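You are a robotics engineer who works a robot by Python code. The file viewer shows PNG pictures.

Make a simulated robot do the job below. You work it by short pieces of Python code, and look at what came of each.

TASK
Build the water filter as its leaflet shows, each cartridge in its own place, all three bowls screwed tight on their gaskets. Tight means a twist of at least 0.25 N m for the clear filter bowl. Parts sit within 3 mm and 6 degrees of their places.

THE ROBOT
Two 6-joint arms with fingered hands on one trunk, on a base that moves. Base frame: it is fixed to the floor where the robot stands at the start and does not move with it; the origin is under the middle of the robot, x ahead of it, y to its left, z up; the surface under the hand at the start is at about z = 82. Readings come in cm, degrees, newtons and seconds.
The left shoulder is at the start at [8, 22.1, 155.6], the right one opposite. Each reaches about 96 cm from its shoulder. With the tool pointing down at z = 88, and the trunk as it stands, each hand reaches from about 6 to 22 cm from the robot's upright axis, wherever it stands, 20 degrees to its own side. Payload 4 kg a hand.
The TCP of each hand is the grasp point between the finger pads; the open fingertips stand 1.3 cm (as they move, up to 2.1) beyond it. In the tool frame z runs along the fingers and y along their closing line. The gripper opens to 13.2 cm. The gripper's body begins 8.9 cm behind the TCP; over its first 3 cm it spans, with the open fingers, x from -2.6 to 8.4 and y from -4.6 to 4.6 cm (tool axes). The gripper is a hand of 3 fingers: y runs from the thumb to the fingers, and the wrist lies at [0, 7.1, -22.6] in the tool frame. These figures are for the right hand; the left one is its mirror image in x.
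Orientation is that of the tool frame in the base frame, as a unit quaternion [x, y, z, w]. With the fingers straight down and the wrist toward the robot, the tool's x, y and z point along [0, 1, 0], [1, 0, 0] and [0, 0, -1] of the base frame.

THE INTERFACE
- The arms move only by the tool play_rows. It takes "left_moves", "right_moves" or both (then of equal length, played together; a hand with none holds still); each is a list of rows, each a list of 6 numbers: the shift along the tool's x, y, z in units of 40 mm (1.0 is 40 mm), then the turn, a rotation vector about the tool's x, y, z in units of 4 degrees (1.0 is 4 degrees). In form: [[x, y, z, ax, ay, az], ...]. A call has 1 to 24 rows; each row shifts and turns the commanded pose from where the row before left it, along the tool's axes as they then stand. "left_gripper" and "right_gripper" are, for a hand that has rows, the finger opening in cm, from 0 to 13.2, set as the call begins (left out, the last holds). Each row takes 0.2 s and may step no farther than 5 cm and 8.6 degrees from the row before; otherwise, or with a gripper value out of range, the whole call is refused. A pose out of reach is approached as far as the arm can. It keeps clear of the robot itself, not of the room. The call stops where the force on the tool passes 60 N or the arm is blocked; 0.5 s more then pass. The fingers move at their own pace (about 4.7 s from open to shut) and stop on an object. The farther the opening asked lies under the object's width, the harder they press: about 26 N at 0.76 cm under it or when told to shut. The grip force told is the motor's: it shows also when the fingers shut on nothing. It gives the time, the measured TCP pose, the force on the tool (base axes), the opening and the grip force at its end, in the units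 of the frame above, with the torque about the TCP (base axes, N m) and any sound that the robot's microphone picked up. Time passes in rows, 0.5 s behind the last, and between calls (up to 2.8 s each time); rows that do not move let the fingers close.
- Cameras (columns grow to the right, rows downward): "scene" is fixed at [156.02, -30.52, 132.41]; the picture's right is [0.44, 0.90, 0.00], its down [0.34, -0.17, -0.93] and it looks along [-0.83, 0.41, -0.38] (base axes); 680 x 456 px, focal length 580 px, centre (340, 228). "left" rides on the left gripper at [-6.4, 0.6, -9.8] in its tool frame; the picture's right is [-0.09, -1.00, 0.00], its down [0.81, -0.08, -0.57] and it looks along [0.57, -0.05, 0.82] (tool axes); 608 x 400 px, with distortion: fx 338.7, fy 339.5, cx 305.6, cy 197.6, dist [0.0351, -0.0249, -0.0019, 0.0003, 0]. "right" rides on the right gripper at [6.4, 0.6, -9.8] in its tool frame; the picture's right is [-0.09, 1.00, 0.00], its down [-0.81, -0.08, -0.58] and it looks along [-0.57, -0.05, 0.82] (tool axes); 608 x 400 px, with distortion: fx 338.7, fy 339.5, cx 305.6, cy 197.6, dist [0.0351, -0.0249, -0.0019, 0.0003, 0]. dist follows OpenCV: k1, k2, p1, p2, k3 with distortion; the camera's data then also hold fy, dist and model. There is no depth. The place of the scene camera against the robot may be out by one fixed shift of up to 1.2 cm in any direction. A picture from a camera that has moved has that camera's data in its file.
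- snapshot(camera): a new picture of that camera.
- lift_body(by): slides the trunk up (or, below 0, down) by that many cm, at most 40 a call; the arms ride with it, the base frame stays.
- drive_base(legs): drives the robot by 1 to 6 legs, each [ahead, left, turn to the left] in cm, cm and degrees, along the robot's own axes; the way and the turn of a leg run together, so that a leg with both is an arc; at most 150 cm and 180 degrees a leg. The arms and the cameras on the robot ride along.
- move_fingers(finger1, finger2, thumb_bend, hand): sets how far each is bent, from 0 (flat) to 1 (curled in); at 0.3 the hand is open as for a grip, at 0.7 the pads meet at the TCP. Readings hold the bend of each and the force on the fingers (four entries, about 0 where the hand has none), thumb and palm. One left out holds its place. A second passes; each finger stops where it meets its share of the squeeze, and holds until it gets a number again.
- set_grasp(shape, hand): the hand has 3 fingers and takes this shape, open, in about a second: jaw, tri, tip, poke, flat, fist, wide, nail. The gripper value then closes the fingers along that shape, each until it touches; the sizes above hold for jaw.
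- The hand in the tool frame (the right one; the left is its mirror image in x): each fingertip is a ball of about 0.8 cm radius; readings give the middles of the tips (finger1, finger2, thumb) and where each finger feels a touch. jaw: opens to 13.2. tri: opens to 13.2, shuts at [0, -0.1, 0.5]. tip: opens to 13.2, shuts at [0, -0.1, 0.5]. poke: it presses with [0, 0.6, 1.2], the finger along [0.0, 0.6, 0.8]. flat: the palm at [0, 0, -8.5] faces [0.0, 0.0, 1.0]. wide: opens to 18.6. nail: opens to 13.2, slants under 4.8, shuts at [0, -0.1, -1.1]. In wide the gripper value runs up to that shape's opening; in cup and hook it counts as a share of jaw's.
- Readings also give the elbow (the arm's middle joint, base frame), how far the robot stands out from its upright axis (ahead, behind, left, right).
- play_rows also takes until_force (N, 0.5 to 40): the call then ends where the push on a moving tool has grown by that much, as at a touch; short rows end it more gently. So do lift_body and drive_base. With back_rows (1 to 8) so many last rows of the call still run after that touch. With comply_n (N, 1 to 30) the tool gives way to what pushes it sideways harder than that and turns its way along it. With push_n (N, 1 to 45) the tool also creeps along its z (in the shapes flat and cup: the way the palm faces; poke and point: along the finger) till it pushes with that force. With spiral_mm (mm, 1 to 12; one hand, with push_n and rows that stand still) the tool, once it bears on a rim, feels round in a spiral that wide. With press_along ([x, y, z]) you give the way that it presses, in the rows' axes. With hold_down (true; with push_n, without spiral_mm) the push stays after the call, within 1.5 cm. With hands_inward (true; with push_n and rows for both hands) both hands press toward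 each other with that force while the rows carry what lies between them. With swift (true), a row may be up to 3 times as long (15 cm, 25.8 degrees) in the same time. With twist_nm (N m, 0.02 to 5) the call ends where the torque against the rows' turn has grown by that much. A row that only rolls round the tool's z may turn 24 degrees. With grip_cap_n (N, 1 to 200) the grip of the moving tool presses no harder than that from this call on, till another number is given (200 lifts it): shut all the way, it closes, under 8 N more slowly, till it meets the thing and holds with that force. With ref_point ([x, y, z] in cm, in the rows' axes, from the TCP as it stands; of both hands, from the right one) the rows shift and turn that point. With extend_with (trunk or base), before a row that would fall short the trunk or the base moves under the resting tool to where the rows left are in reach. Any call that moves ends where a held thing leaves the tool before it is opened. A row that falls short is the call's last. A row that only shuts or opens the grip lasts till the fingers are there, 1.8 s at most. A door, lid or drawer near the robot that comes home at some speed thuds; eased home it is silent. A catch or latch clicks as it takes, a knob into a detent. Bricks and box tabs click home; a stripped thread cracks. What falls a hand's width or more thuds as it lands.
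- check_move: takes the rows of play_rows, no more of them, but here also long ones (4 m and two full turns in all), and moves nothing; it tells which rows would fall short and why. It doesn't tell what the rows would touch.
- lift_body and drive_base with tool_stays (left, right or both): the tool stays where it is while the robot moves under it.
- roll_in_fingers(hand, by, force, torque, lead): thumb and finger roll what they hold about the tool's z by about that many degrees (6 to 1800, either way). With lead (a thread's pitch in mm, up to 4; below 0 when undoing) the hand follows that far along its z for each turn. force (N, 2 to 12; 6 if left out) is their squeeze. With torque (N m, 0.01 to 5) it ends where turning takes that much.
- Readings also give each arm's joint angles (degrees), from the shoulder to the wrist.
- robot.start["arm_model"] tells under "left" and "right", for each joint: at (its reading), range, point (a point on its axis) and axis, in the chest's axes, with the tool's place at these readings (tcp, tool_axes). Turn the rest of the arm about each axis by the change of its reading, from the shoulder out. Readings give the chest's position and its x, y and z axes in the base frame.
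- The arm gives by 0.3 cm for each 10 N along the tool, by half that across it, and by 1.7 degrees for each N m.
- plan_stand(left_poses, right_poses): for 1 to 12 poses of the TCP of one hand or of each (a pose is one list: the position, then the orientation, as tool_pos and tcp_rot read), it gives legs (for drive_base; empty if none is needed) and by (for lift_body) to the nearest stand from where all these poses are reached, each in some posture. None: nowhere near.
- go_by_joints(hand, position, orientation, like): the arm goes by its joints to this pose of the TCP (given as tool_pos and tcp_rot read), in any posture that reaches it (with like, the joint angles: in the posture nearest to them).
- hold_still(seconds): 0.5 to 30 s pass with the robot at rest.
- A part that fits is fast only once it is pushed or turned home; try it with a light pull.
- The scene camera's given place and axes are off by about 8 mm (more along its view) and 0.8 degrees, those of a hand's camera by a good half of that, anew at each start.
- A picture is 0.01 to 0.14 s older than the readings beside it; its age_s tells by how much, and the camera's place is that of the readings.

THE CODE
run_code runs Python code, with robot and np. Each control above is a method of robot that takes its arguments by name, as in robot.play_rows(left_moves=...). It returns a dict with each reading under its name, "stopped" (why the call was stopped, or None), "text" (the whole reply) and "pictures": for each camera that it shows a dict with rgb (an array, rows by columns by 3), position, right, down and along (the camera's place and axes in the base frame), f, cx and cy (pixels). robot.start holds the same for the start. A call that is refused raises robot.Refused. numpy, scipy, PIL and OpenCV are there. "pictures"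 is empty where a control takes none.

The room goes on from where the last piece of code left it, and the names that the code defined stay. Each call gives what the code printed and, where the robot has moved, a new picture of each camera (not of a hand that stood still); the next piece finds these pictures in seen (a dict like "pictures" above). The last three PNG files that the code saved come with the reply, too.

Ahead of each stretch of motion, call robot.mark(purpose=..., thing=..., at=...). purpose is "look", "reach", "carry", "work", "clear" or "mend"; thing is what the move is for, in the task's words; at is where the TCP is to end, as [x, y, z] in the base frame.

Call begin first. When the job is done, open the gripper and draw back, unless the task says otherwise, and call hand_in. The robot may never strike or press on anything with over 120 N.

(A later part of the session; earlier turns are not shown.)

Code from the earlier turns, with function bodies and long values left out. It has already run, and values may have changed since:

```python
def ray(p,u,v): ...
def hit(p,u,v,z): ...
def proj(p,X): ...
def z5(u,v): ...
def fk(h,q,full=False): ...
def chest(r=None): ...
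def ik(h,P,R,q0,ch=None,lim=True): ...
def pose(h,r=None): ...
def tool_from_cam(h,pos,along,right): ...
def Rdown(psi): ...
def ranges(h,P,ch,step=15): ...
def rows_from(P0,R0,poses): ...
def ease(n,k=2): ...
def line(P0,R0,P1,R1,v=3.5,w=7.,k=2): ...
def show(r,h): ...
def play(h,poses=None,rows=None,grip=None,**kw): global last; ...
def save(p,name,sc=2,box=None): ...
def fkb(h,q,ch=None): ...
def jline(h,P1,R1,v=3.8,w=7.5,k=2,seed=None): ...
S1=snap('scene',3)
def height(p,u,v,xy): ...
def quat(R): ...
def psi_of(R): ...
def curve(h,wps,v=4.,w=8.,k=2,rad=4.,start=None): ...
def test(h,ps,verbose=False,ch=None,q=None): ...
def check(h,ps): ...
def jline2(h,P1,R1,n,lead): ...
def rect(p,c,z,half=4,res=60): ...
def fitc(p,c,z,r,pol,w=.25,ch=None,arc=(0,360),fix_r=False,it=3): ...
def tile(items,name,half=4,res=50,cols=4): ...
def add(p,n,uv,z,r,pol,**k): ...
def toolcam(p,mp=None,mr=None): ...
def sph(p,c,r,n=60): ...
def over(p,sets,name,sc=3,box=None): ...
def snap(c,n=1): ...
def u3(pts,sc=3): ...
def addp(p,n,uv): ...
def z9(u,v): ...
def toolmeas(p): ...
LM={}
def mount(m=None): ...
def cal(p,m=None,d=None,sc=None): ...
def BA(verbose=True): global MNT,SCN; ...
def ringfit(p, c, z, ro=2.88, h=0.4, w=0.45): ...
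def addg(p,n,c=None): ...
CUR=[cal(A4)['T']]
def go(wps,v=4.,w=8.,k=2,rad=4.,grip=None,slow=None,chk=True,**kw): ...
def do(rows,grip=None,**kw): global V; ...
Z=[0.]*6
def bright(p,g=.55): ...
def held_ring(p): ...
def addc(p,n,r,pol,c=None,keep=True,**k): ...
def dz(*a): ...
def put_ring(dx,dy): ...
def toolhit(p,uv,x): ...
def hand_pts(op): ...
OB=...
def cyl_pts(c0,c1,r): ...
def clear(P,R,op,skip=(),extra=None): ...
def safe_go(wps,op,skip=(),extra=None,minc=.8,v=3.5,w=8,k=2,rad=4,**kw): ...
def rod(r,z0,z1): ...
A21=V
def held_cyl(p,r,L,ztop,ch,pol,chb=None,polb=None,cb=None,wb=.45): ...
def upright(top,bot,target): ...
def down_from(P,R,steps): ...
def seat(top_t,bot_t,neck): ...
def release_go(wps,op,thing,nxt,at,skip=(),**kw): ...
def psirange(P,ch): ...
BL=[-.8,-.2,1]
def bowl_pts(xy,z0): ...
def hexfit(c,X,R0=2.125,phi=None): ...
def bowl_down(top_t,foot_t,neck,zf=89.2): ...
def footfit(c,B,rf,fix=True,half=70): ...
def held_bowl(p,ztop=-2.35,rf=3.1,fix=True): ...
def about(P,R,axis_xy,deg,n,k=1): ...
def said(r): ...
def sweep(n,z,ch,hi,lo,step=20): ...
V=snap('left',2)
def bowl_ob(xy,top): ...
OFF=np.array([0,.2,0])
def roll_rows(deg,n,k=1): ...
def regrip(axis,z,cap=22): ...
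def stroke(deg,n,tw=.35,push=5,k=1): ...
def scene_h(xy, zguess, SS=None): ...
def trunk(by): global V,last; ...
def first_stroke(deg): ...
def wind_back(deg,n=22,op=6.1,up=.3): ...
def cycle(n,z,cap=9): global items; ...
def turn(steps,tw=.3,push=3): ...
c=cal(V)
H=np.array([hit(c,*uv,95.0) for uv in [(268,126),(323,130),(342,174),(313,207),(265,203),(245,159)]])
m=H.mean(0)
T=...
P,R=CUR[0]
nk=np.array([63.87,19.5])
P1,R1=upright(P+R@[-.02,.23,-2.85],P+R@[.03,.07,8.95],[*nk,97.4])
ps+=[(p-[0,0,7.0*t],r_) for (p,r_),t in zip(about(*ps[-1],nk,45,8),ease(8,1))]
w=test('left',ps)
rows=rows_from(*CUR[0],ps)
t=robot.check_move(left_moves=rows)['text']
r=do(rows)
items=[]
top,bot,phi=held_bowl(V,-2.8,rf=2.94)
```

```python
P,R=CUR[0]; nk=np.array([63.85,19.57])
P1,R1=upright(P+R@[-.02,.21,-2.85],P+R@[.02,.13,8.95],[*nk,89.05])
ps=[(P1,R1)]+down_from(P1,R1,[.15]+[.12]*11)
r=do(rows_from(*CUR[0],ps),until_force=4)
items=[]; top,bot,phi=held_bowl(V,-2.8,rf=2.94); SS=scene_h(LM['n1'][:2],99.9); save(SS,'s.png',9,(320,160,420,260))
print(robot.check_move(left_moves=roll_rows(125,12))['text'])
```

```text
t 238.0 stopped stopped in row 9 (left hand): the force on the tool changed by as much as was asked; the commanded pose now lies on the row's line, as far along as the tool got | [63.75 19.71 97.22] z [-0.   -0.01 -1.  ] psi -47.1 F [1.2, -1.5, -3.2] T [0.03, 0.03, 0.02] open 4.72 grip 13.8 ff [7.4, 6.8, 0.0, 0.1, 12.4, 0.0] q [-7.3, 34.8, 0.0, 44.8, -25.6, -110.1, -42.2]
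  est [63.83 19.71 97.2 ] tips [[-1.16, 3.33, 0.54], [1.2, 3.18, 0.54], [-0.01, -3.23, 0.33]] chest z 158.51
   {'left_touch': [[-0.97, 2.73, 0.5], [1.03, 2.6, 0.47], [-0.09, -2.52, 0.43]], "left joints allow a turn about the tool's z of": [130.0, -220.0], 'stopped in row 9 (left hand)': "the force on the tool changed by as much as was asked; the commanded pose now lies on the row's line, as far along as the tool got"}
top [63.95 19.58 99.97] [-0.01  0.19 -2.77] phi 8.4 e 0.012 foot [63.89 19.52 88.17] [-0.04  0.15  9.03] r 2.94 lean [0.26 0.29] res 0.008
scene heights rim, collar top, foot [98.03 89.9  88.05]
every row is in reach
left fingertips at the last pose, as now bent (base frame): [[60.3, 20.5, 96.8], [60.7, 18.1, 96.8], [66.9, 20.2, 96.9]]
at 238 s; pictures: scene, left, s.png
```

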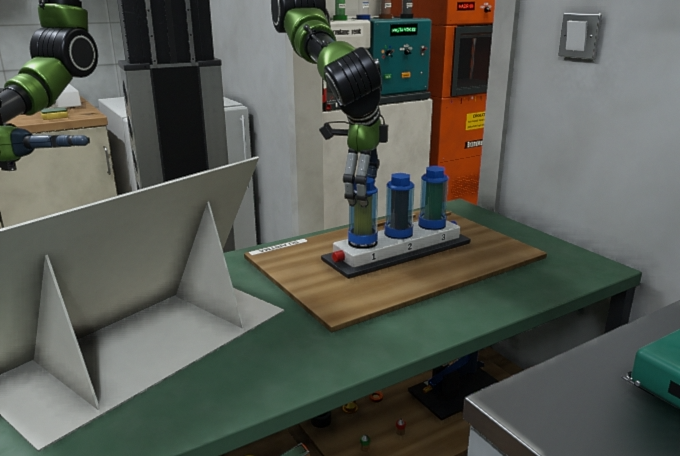

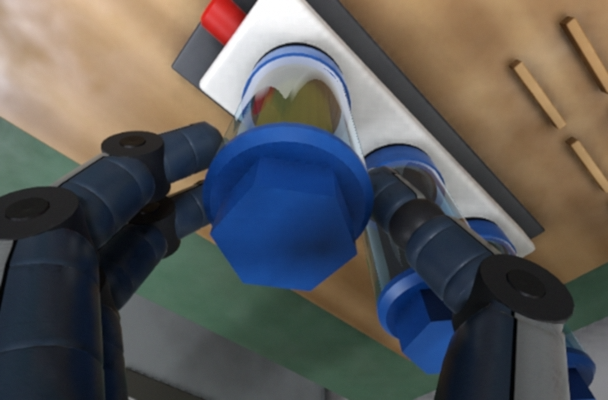

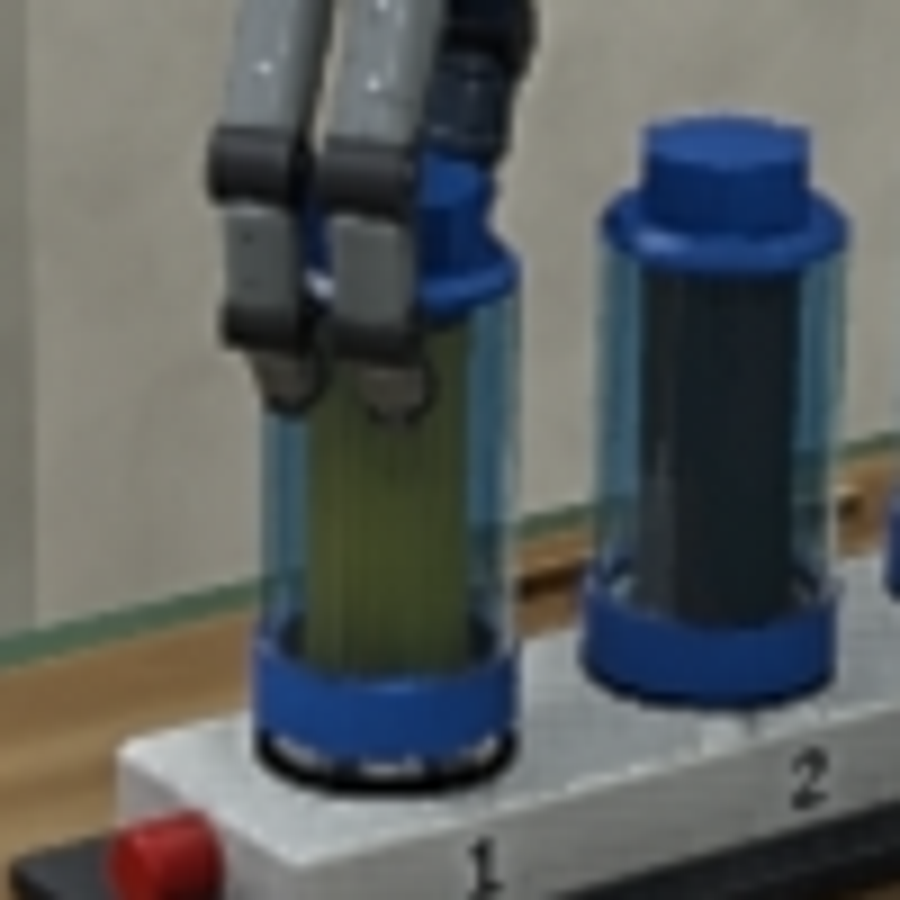

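```python
robot.mark(purpose='work',thing='clear filter bowl',at=[float(x) for x in CUR[0][0]])
r=turn([3,5,8,10,12,14,14,14,14,14,12,6],tw=.2,push=5)
items=[]; top,bot,phi=held_bowl(V,-2.8,rf=2.94); SS=scene_h(LM['n1'][:2],99.85)
def cycle(n,z,cap=9,up=.1,last_steps=None):
    global items
    wind_back(335,up=up); items=[]; top,bot,phi=held_bowl(V,-2.7,rf=2.94)
    assert np.linalg.norm(top[:2]-LM[n][:2])<.3
    regrip((top[:2]+LM[n][:2])/2+[.04,0],z,cap=cap)
    r=stroke(335,24,tw=.15,push=3) if last_steps is None else turn(last_steps)
    top,bot,phi=held_bowl(V,-2.7,rf=2.94); return r,scene_h(LM[n][:2],top[2]-.1)
if r['stopped'] is None and abs(r['left_torque'][2])<.12:
    r,SS=cycle('n1',97.0)
save(SS,'s.png',9,(320,160,420,260))
```

```text
t 240.9 stopped None | [63.93 19.61 97.13] z [-0. -0. -1.] psi -172.9 F [-1.1, -2.3, 3.4] T [0.0, 0.02, 0.07] open 4.72 grip 14.2 ff [7.6, 7.7, 0.0, 0.0, 12.6, 0.0] q [-4.1, 11.8, 0.0, 79.6, -8.9, -52.2, -165.8]
  est [63.93 19.58 97.14] tips [[-1.16, 3.33, 0.54], [1.2, 3.18, 0.54], [-0.01, -3.23, 0.33]] chest z 158.47
   {'left_touch': [[-0.99, 2.69, 0.5], [1.0, 2.75, 0.41], [-0.17, -2.62, 0.41]], "left joints allow a turn about the tool's z of": [0.0, -340.0]}
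[]
top [ 63.76  19.55 100.  ] [ 0.02  0.17 -2.86] phi 3.2 e 0.011 foot [63.75 19.57 88.2 ] [-0.03  0.18  8.94] r 2.94 lean [ 0.07 -0.12] res 0.018
scene heights rim, collar top, foot [97.78 89.85 87.99]
t 245.9 stopped None | [64.03 19.62 96.98] z [-0.   -0.01 -1.  ] psi 161.9 F [0.1, 0.2, -0.5] T [0.01, 0.02, 0.01] open 6.09 grip 0.2 ff [0.0, 0.0, 0.0, 0.0, 0.0, 0.0] q [0.0, 12.1, 0.0, 79.1, 14.9, -53.4, 157.3]
  est [64.   19.67 96.99] tips [[-1.17, 3.79, 0.51], [1.17, 3.89, 0.58], [0.01, -3.83, 0.47]] chest z 158.68
   {"left joints allow a turn about the tool's z of": [340.0, -10.0]}
top [63.71 19.63 99.97] [ 0.16  0.26 -2.99] phi 3.0 e 0.011 foot [63.72 19.67 88.17] [0.01 0.28 8.81] r 2.94 lean [-0.08 -0.2 ] res 0.012
t 247.0 stopped None | [63.95 19.57 97.03] z [ 0. -0. -1.] psi 161.9 F [0.6, 0.2, 0.3] T [0.01, 0.03, -0.03] open 4.87 grip 9.0 ff [2.6, 3.1, 0.1, 0.0, 5.7, 0.1] q [-0.4, 12.0, 0.0, 79.3, 14.2, -53.3, 157.7]
  est [63.96 19.54 96.96] tips [[-1.23, 3.43, 0.51], [1.21, 3.34, 0.49], [-0.03, -3.2, 0.41]] chest z 158.68
   {'left_mean force': [-0.22, 0.27, 0.28], 'left_touch': [[-0.85, 2.77, 0.48], [1.06, 2.67, 0.49], [-0.14, -2.47, 0.38]], 'right_mean force': [-0.19, 0.06, 0.15], "left joints allow a turn about the tool's z of": [340.0, -10.0]}
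t 252.3 stopped None | [64.01 19.61 96.75] z [-0.    0.01 -1.  ] psi -173.2 F [-0.2, 0.3, 3.2] T [-0.01, -0.02, 0.05] open 4.87 grip 9.0 ff [4.1, 5.1, 0.0, 0.0, 9.2, 0.0] q [-4.2, 11.9, 0.0, 78.9, -9.3, -51.7, -165.9]
  est [63.98 19.57 96.69] tips [[-1.2, 3.24, 0.44], [1.22, 3.15, 0.5], [-0.03, -3.2, 0.41]] chest z 158.7
   {'left_touch': [[-0.89, 2.82, 0.53], [1.02, 2.69, 0.5], [-0.06, -2.56, 0.36]], "left joints allow a turn about the tool's z of": [0.0, -340.0]}
[]
top [63.79 19.5  99.72] [ 0.03  0.2  -3.03] phi 28.6 e 0.010 foot [63.79 19.53 87.92] [0.07 0.19 8.77] r 2.94 lean [ 0.02 -0.17] res 0.021
scene heights rim, collar top, foot [97.61 89.62 87.81]
at 252 s; pictures: scene, left, s.png
```

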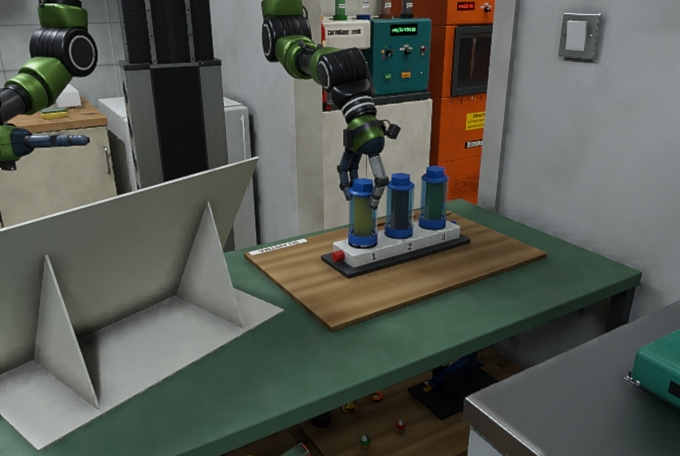

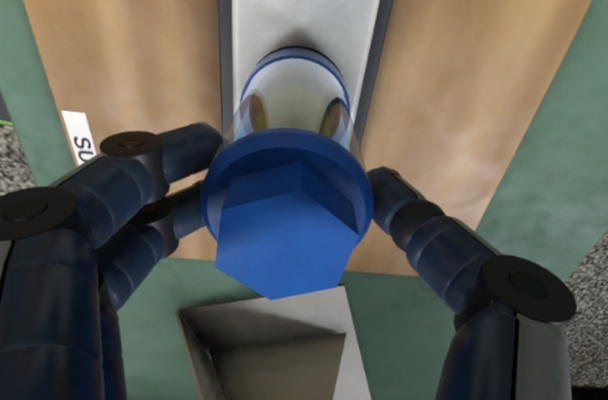

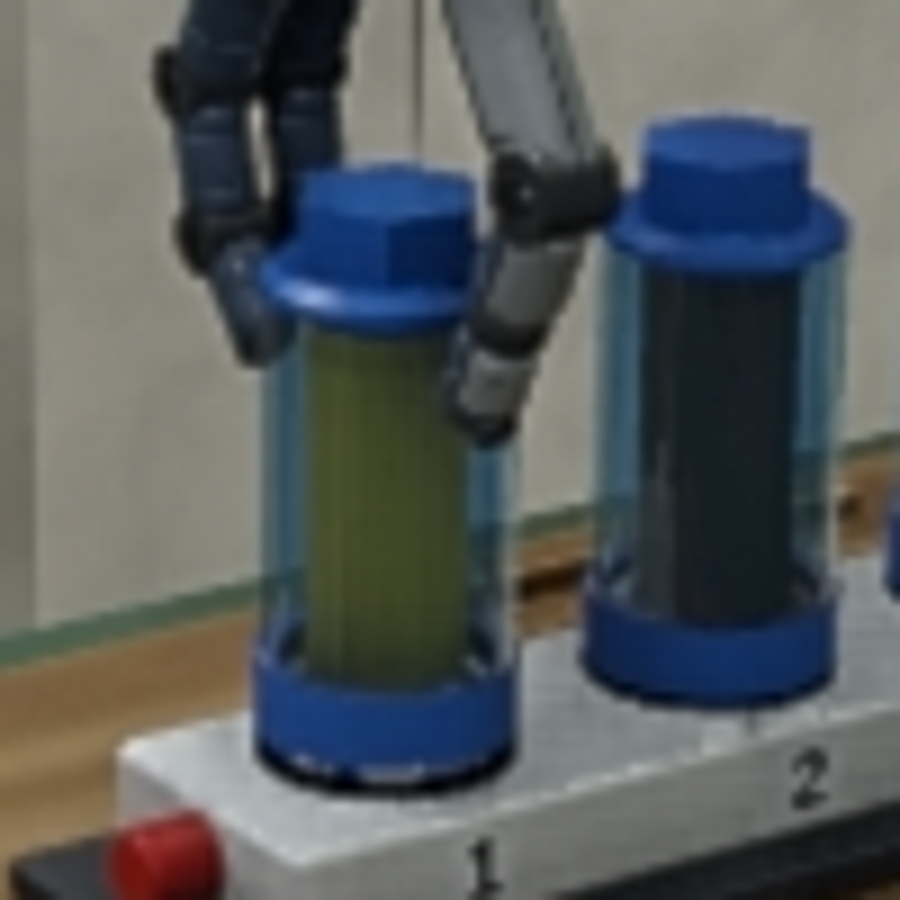

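```python
r,SS=cycle('n1',97.0,up=.25)
if r['stopped'] is None and abs(psi_of(CUR[0][1])+173)<4:
    r,SS=cycle('n1',96.95,cap=13,up=.25,last_steps=[8]+[16]*16+[11,8]+[5]*4+[3])
save(SS,'s.png',9,(320,160,420,260))
```

```text
t 257.3 stopped None | [63.98 19.36 96.81] z [ 0.  0. -1.] psi 161.8 F [0.2, 1.5, -0.3] T [0.03, 0.0, -0.01] open 6.04 grip 0.0 ff [0.0, 0.0, 0.0, 0.0, 0.0, 0.1] q [-0.5, 12.1, 0.0, 78.9, 14.1, -53.0, 157.7]
  est [64.   19.37 96.75] tips [[-1.18, 3.83, 0.53], [1.23, 3.82, 0.5], [0.04, -3.85, 0.46]] chest z 158.44
   {"left joints allow a turn about the tool's z of": [340.0, -10.0]}
top [63.72 19.49 99.67] [-0.04  0.3  -2.92] phi 29.2 e 0.007 foot [63.75 19.52 87.87] [-0.05  0.29  8.88] r 2.94 lean [-0.14 -0.1 ] res 0.011
t 258.4 stopped None | [63.95 19.64 97.08] z [-0. -0. -1.] psi 161.6 F [-0.4, -0.4, -0.3] T [-0.02, 0.04, 0.04] open 4.9 grip 8.9 ff [2.8, 2.7, 0.0, 0.1, 5.6, 0.0] q [-0.3, 12.0, 0.0, 79.4, 14.2, -53.6, 157.4]
  est [63.95 19.6  97.07] tips [[-1.17, 3.19, 0.51], [1.15, 3.31, 0.5], [-0.07, -3.26, 0.38]] chest z 158.43
   {'left_mean force': [-0.68, -0.73, 0.23], 'left_touch': [[-0.91, 2.59, 0.47], [0.93, 2.69, 0.49], [0.03, -2.65, 0.41]], 'right_mean force': [0.26, -0.19, -0.22], "left joints allow a turn about the tool's z of": [340.0, -10.0]}
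t 263.7 stopped None | [63.94 19.72 96.72] z [-0.    0.01 -1.  ] psi -173.5 F [0.5, -2.3, 3.4] T [-0.04, 0.03, 0.04] open 4.82 grip 8.8 ff [4.5, 4.9, 0.0, 0.1, 8.8, 0.0] q [-4.0, 11.8, 0.0, 79.2, -8.8, -51.7, -166.6]
  est [63.93 19.74 96.68] tips [[-1.17, 3.19, 0.51], [1.15, 3.31, 0.5], [-0.03, -3.21, 0.4]] chest z 158.6
   {'left_touch': [[-0.94, 2.74, 0.47], [0.88, 2.63, 0.42], [0.06, -2.45, 0.41]], "left joints allow a turn about the tool's z of": [0.0, -340.0]}
[]
top [63.77 19.55 99.47] [ 0.15  0.19 -2.79] phi 54.6 e 0.008 foot [63.77 19.58 87.67] [0.19 0.18 9.01] r 2.94 lean [-0.03 -0.12] res 0.016
scene heights rim, collar top, foot [97.46 89.48 87.54]
t 268.7 stopped None | [64.03 19.66 96.96] z [-0.  0. -1.] psi 161.6 F [0.6, 1.3, 0.4] T [0.02, -0.04, 0.02] open 6.04 grip 0.0 ff [0.0, 0.0, 0.1, 0.1, 0.0, 0.0] q [-0.2, 12.2, 0.0, 79.1, 14.5, -53.5, 157.2]
  est [64.02 19.67 96.95] tips [[-1.16, 3.82, 0.42], [1.12, 3.85, 0.53], [-0.04, -3.9, 0.41]] chest z 158.57
   {"left joints allow a turn about the tool's z of": [330.0, -10.0]}
top [63.75 19.6  99.51] [ 0.15  0.24 -2.56] phi 54.8 e 0.009 foot [63.76 19.64 87.71] [0.11 0.22 9.24] r 2.94 lean [-0.05 -0.18] res 0.012
t 270.4 stopped None | [63.99 19.49 96.99] z [-0.  0. -1.] psi 161.4 F [0.4, 2.3, -0.3] T [0.04, 0.0, -0.01] open 4.8 grip 13.2 ff [6.3, 5.8, 0.1, 0.0, 12.5, 0.1] q [-0.4, 12.0, 0.0, 79.3, 14.3, -53.6, 157.3]
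  est [63.95 19.45 96.98] tips [[-1.13, 3.17, 0.48], [1.18, 3.18, 0.48], [-0.02, -3.24, 0.41]] chest z 158.49
   {'left_mean force': [0.73, 1.2, -0.19], 'left_touch': [[-0.94, 2.74, 0.45], [0.92, 2.74, 0.52], [0.02, -2.59, 0.41]], 'right_mean force': [0.06, 0.04, -0.01], "left joints allow a turn about the tool's z of": [340.0, -10.0]}
t 275.9 stopped None | [63.93 19.56 96.78] z [-0. -0. -1.] psi -144.1 F [-0.6, 0.7, 1.4] T [0.02, 0.0, 0.21] open 4.73 grip 12.7 ff [6.4, 6.8, 0.0, 0.0, 14.0, 0.0] q [-7.9, 14.4, 0.0, 75.6, -30.0, -62.3, -128.5]
  est [63.93 19.55 96.71] tips [[-1.14, 3.11, 0.49], [1.22, 3.03, 0.52], [-0.02, -3.24, 0.41]] chest z 158.52
   {'left_touch': [[-0.99, 2.65, 0.49], [0.9, 2.59, 0.53], [0.04, -2.62, 0.36]], "left joints allow a turn about the tool's z of": [30.0, -310.0]}
[]
top [63.86 19.47 99.42] [ 0.03  0.11 -2.7 ] phi 50.5 e 0.007 foot [63.85 19.49 87.62] [-0.01  0.08  9.1 ] r 2.94 lean [ 0.09 -0.08] res 0.007
scene heights rim, collar top, foot [97.28 89.26 87.4 ]
at 276 s; pictures: scene, left, s.png
```

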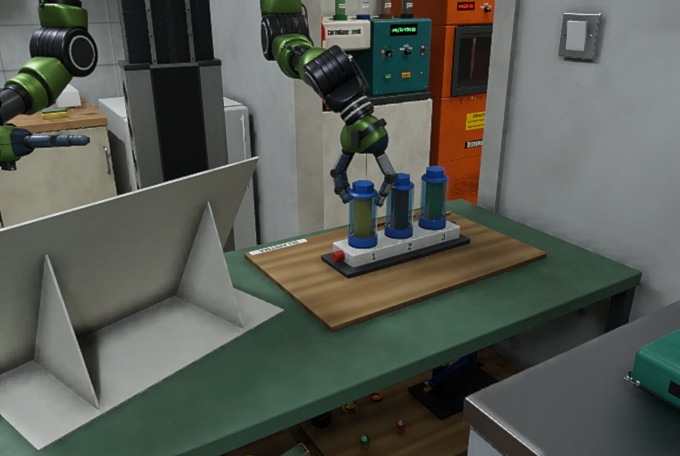

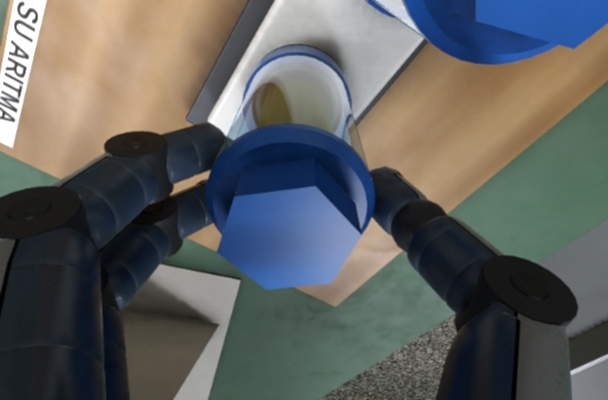

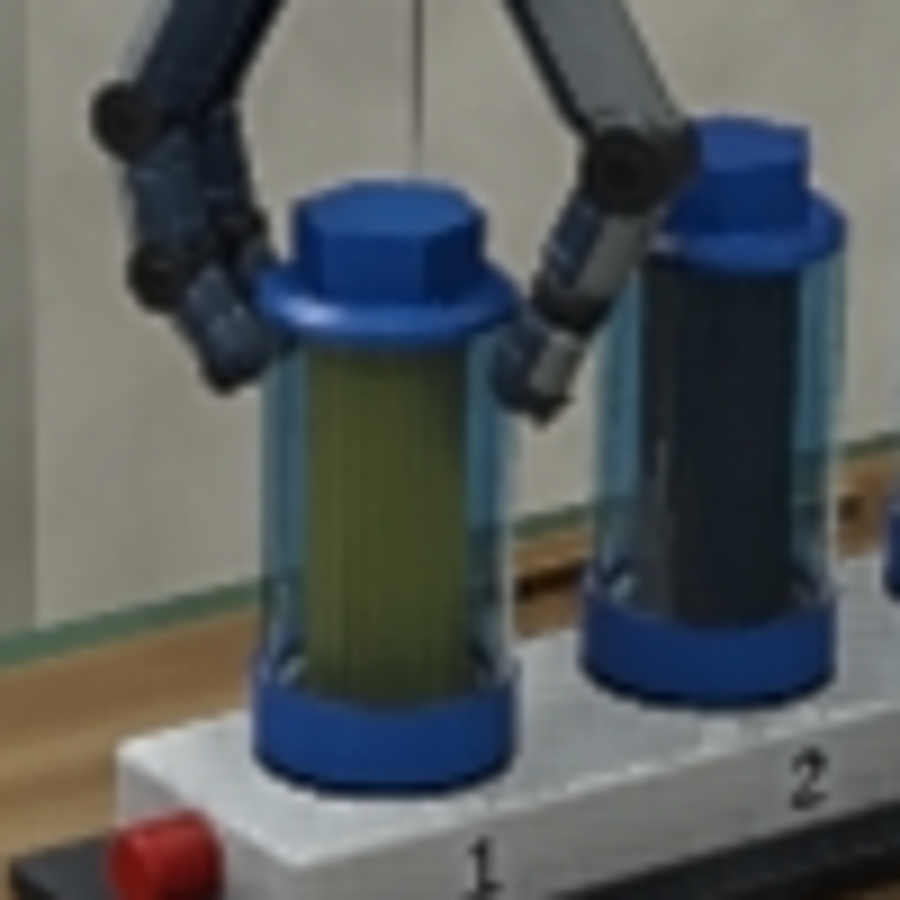

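```python
r=turn([1.5]*5,tw=.4,push=0)
items=[]; top,bot,phi=held_bowl(V,-2.7,rf=2.94)
```

```text
t 277.2 stopped None | [63.93 19.55 96.78] z [-0.  0. -1.] psi -151.1 F [1.0, -0.5, 2.5] T [0.01, 0.01, 0.32] open 4.77 grip 13.3 ff [6.2, 7.6, 0.0, 0.0, 14.1, 0.0] q [-7.2, 13.5, 0.0, 76.8, -26.0, -59.0, -136.6]
  est [63.8  19.51 96.69] tips [[-1.2, 3.18, 0.53], [1.22, 3.03, 0.52], [-0.02, -3.24, 0.41]] chest z 158.52
   {'left_touch': [[-1.04, 2.59, 0.56], [0.88, 2.56, 0.46], [-0.03, -2.61, 0.39]], "left joints allow a turn about the tool's z of": [20.0, -320.0]}
[]
top [63.71 19.44 99.4 ] [ 0.02  0.12 -2.71] phi 44.2 e 0.008 foot [63.73 19.47 87.6 ] [0.01 0.05 9.09] r 2.94 lean [-0.08 -0.17] res 0.016
at 277 s; pictures: scene, left
```

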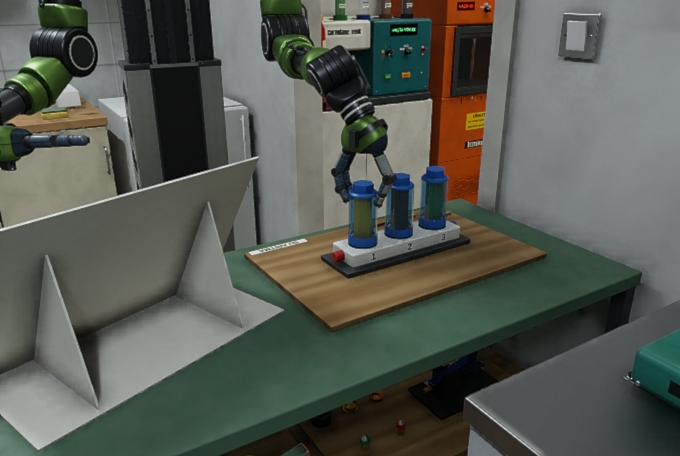

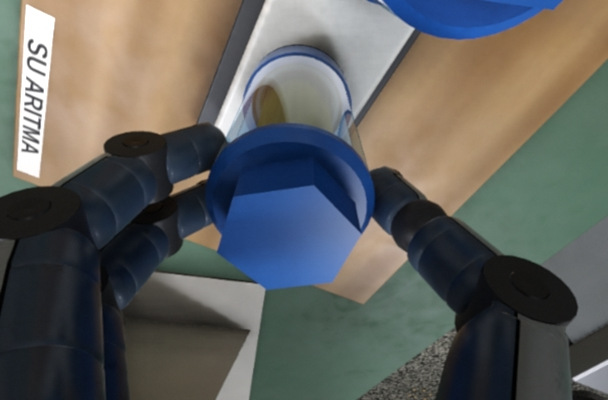

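```python
r=turn([1.5]*4,tw=.3,push=0)
items=[]; top,bot,phi=held_bowl(V,-2.7,rf=2.94)
```

```text
t 278.4 stopped None | [63.95 19.54 96.76] z [-0.  0. -1.] psi -156.7 F [0.1, 0.4, 4.4] T [0.02, 0.03, 0.54] open 4.77 grip 12.7 ff [6.3, 9.1, 0.0, 0.2, 13.8, 0.0] q [-6.5, 12.9, 0.0, 77.5, -22.4, -56.4, -143.5]
  est [63.89 19.59 96.71] tips [[-1.2, 3.18, 0.53], [1.22, 3.03, 0.52], [-0.02, -3.24, 0.41]] chest z 158.52
   {'left_touch': [[-1.06, 2.59, 0.48], [0.83, 2.61, 0.49], [0.16, -2.62, 0.37]], "left joints allow a turn about the tool's z of": [20.0, -330.0]}
[]
top [63.79 19.53 99.43] [ 0.01  0.12 -2.72] phi 40.1 e 0.008 foot [63.79 19.55 87.63] [0.   0.1  9.08] r 2.94 lean [-0.   -0.09] res 0.015
at 278 s; pictures: scene, left
```

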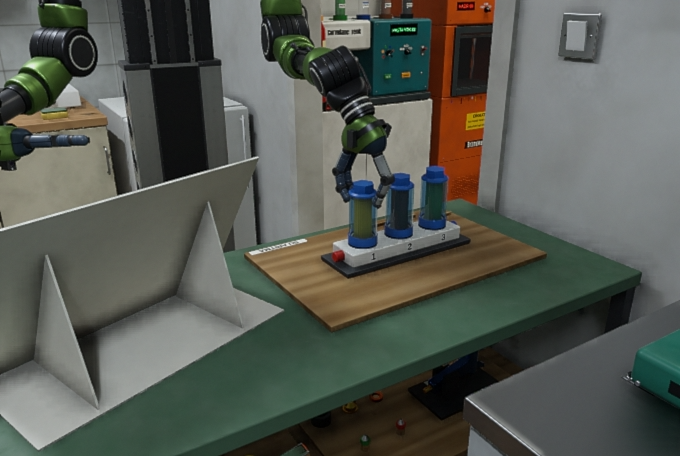

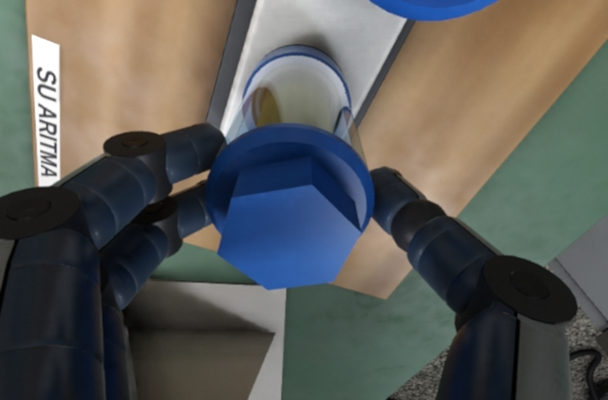

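```python
OB.pop('yel'); OB['A']=bowl_ob(LM['n1'][:2],99.35); P=CUR[0][0]
wps=[(P[0],P[1],107,-154),(53,28,111,-120)]
ps=curve('left',wps,3.5,8,2,4,start=CUR[0]); print(min((clear(p,r_,10,skip=('A',)) for p,r_ in ps),key=lambda c:min(c.values()))); w=test('left',ps)
rows=[Z,Z]+rows_from(*CUR[0],ps); t=robot.check_move(left_moves=rows)['text']; assert t.startswith('every row') and w<.05,t
robot.mark(purpose='clear',thing='clear filter bowl',at=[53,28,111])
r=do(rows,grip=11); said(r)
c=cal(V); SS=snap('scene',4)
for n,ph in(('n1',40),('n2',27),('n3',23)):
    f=fitc(c,LM[n],97.35,2.78,-1,w=.45,ch=BL,arc=(90,240)); print(n,f['c'],hexfit(c,np.r_[f['c'][:2],99.35],phi=ph)); scene_h(LM[n][:2],99.25,SS)
save(bright(V,.8),'l.png',3); save(SS,'s.png',9,(305,155,485,290))
d=np.abs(SS['rgb'].astype(float)-S1['rgb']).mean(2); save(np.repeat(np.clip(d*5,0,255)[...,None],3,2),'d.png',1.5)
```

```text
{'B': 5.4, 'n1': 8.2, 'head': 9.6, 'n2': 10.0}
9 rows, worst 0.0 end q [  -0.06    3.59    0.    113.42  -33.87  -93.62 -129.34]
t 283.0 stopped None | [ 53.13  28.16 110.77] z [ 0.01  0.   -1.  ] psi -120.9 F [-0.8, -0.6, -0.5] T [0.02, 0.0, 0.03] open 11.04 grip 0.0 ff [0.0, 0.0, 0.1, 0.1, 0.0, 0.0] q [0.0, 2.8, 0.0, 114.2, -33.4, -92.7, -129.8]
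  est [ 53.01  28.1  110.77] tips [[-1.24, 6.27, 0.54], [1.21, 6.29, 0.56], [-0.03, -6.35, 0.39]] chest z 158.52
   {"left joints allow a turn about the tool's z of": [40.0, -40.0]}
[]
n1 [63.7  19.54 97.35] (array([63.73, 19.54, 99.4 ]), np.float64(38.838634247166496), np.float64(0.020072590720404987))
scene heights rim, collar top, foot [97.27 89.29 87.41]
n2 [62.85 28.32 97.35] (array([63.  , 28.27, 99.2 ]), np.float64(27.919697503111617), np.float64(0.0222276516577186))
scene heights rim, collar top, foot [97.27 89.24 87.42]
n3 [62.09 37.06 97.35] (array([62.1 , 37.11, 99.23]), np.float64(23.07256044428557), np.float64(0.01652802160656799))
scene heights rim, collar top, foot [97.28 89.33 87.43]
at 283 s; pictures: scene, left, l.png, s.png, d.png
```

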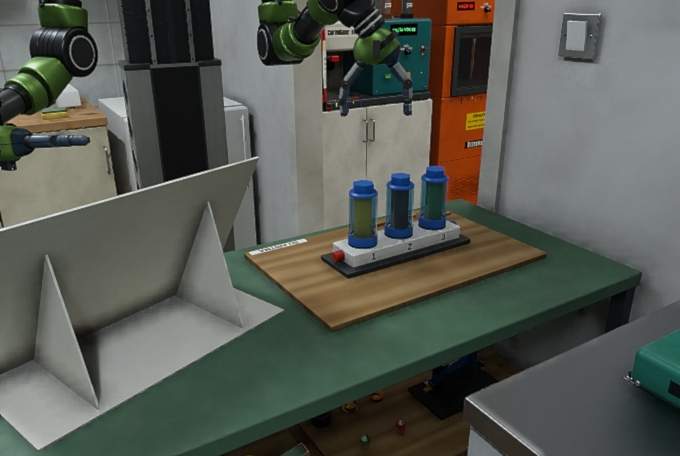

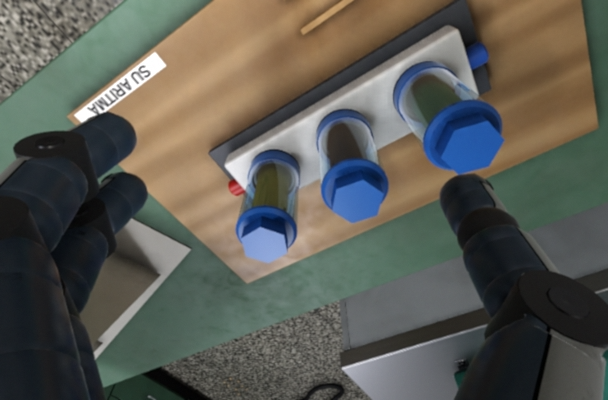

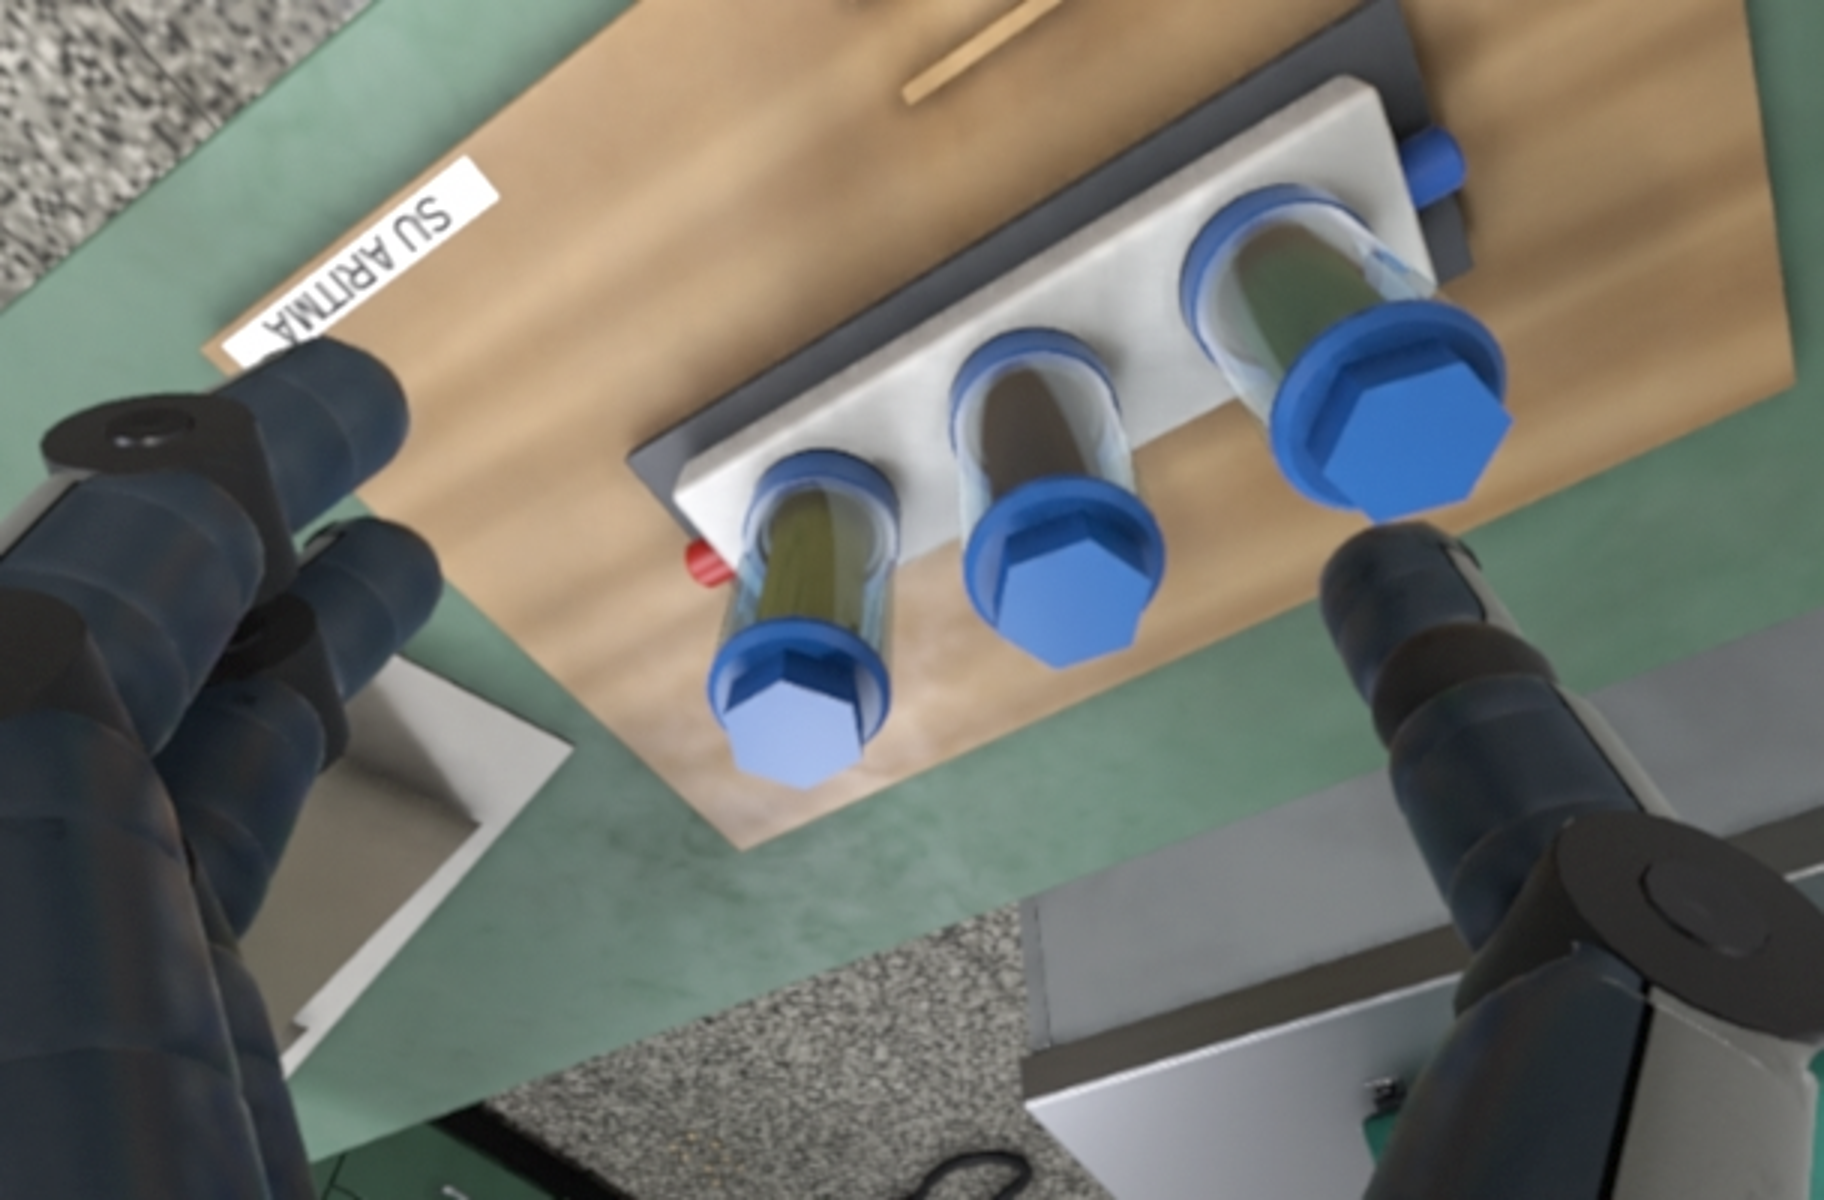

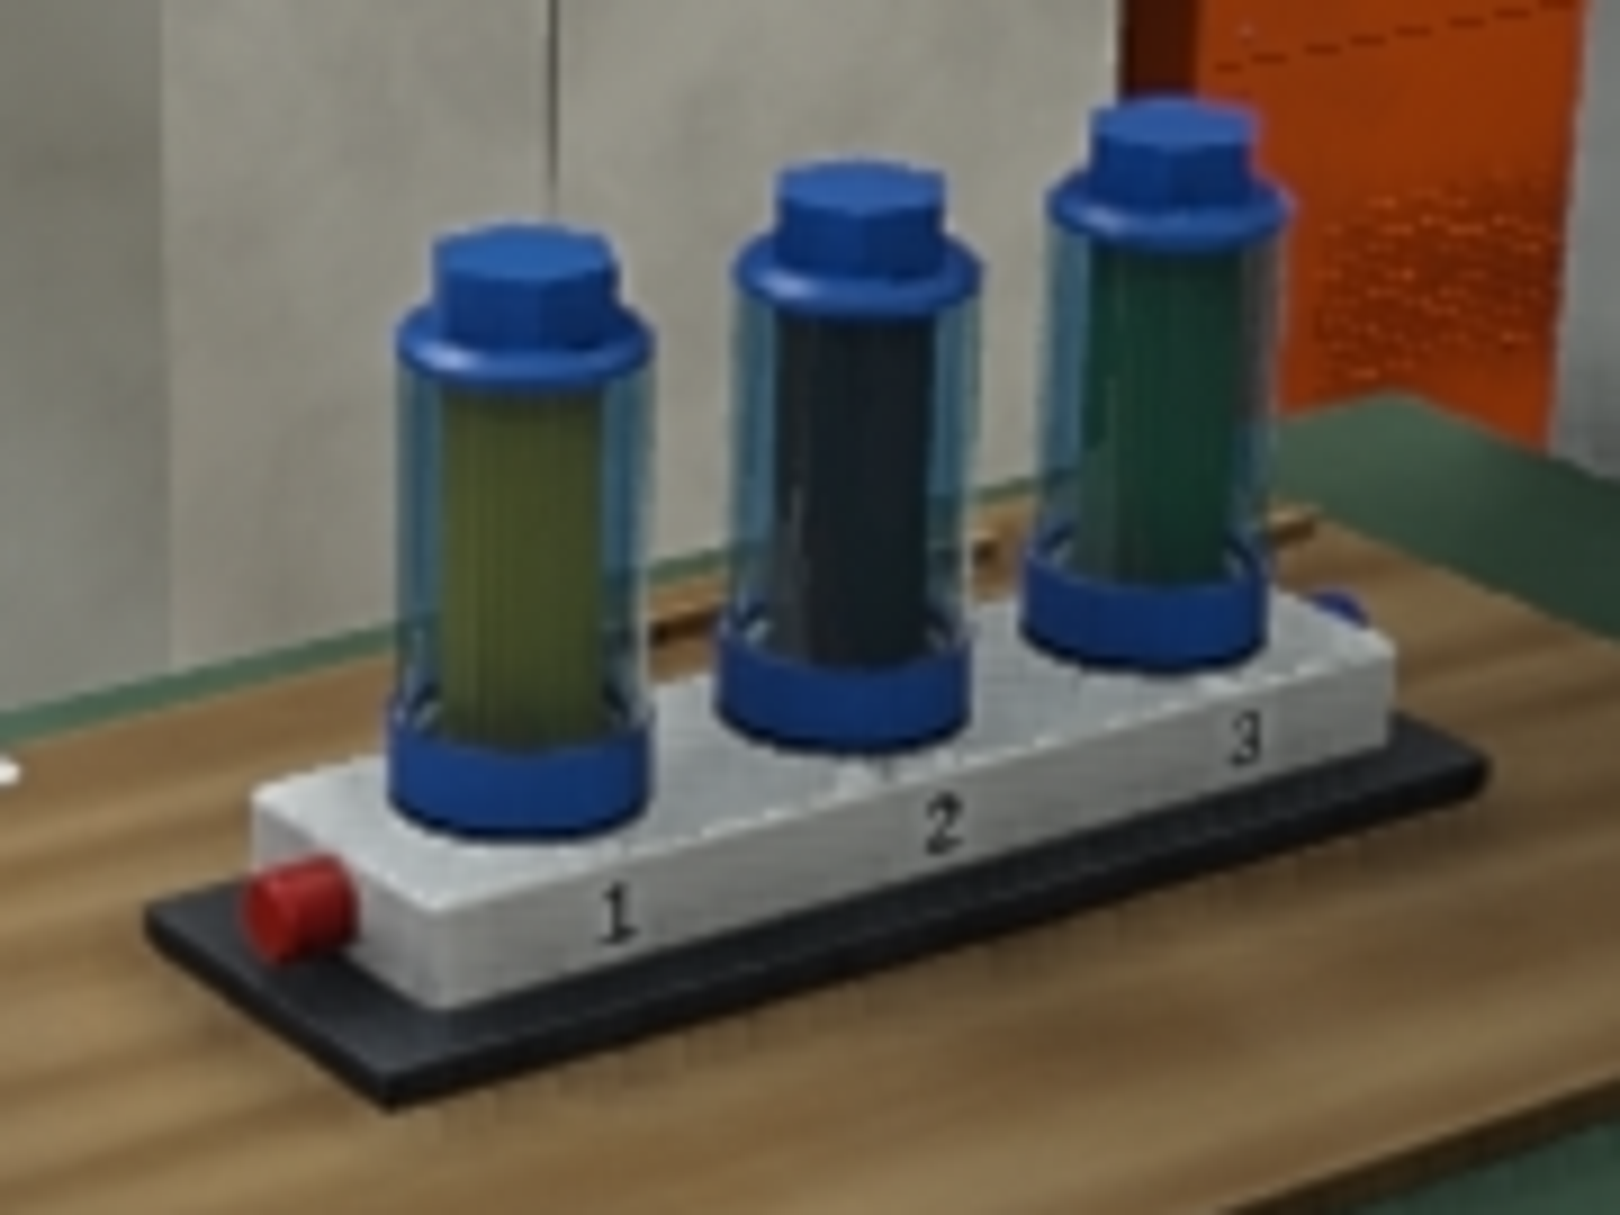

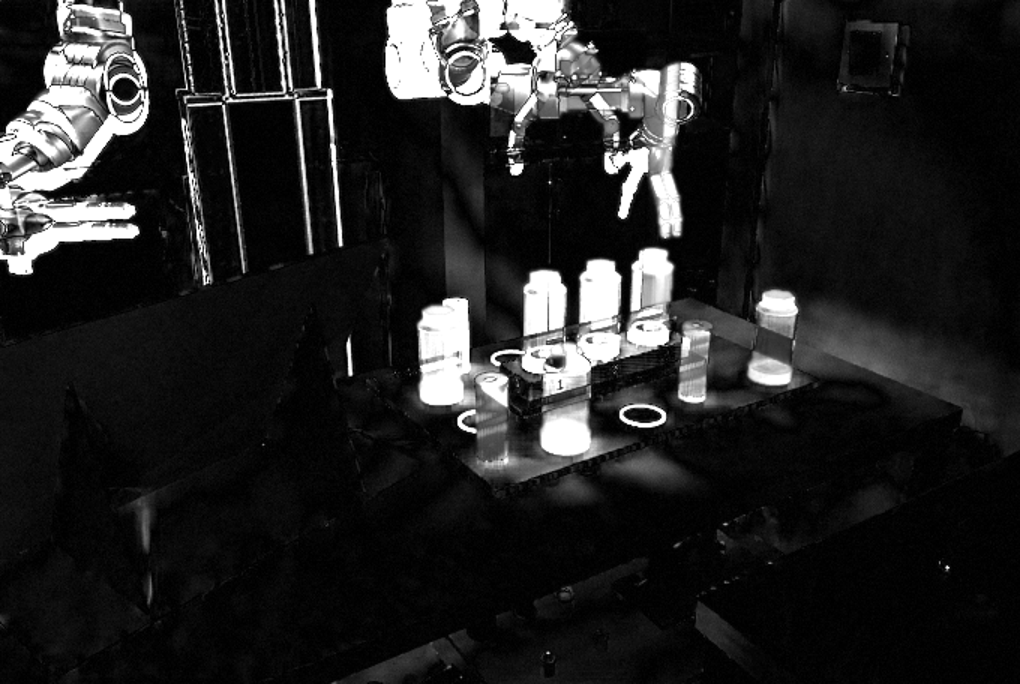

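Request:
hand_in()

```text
Handed in.
```

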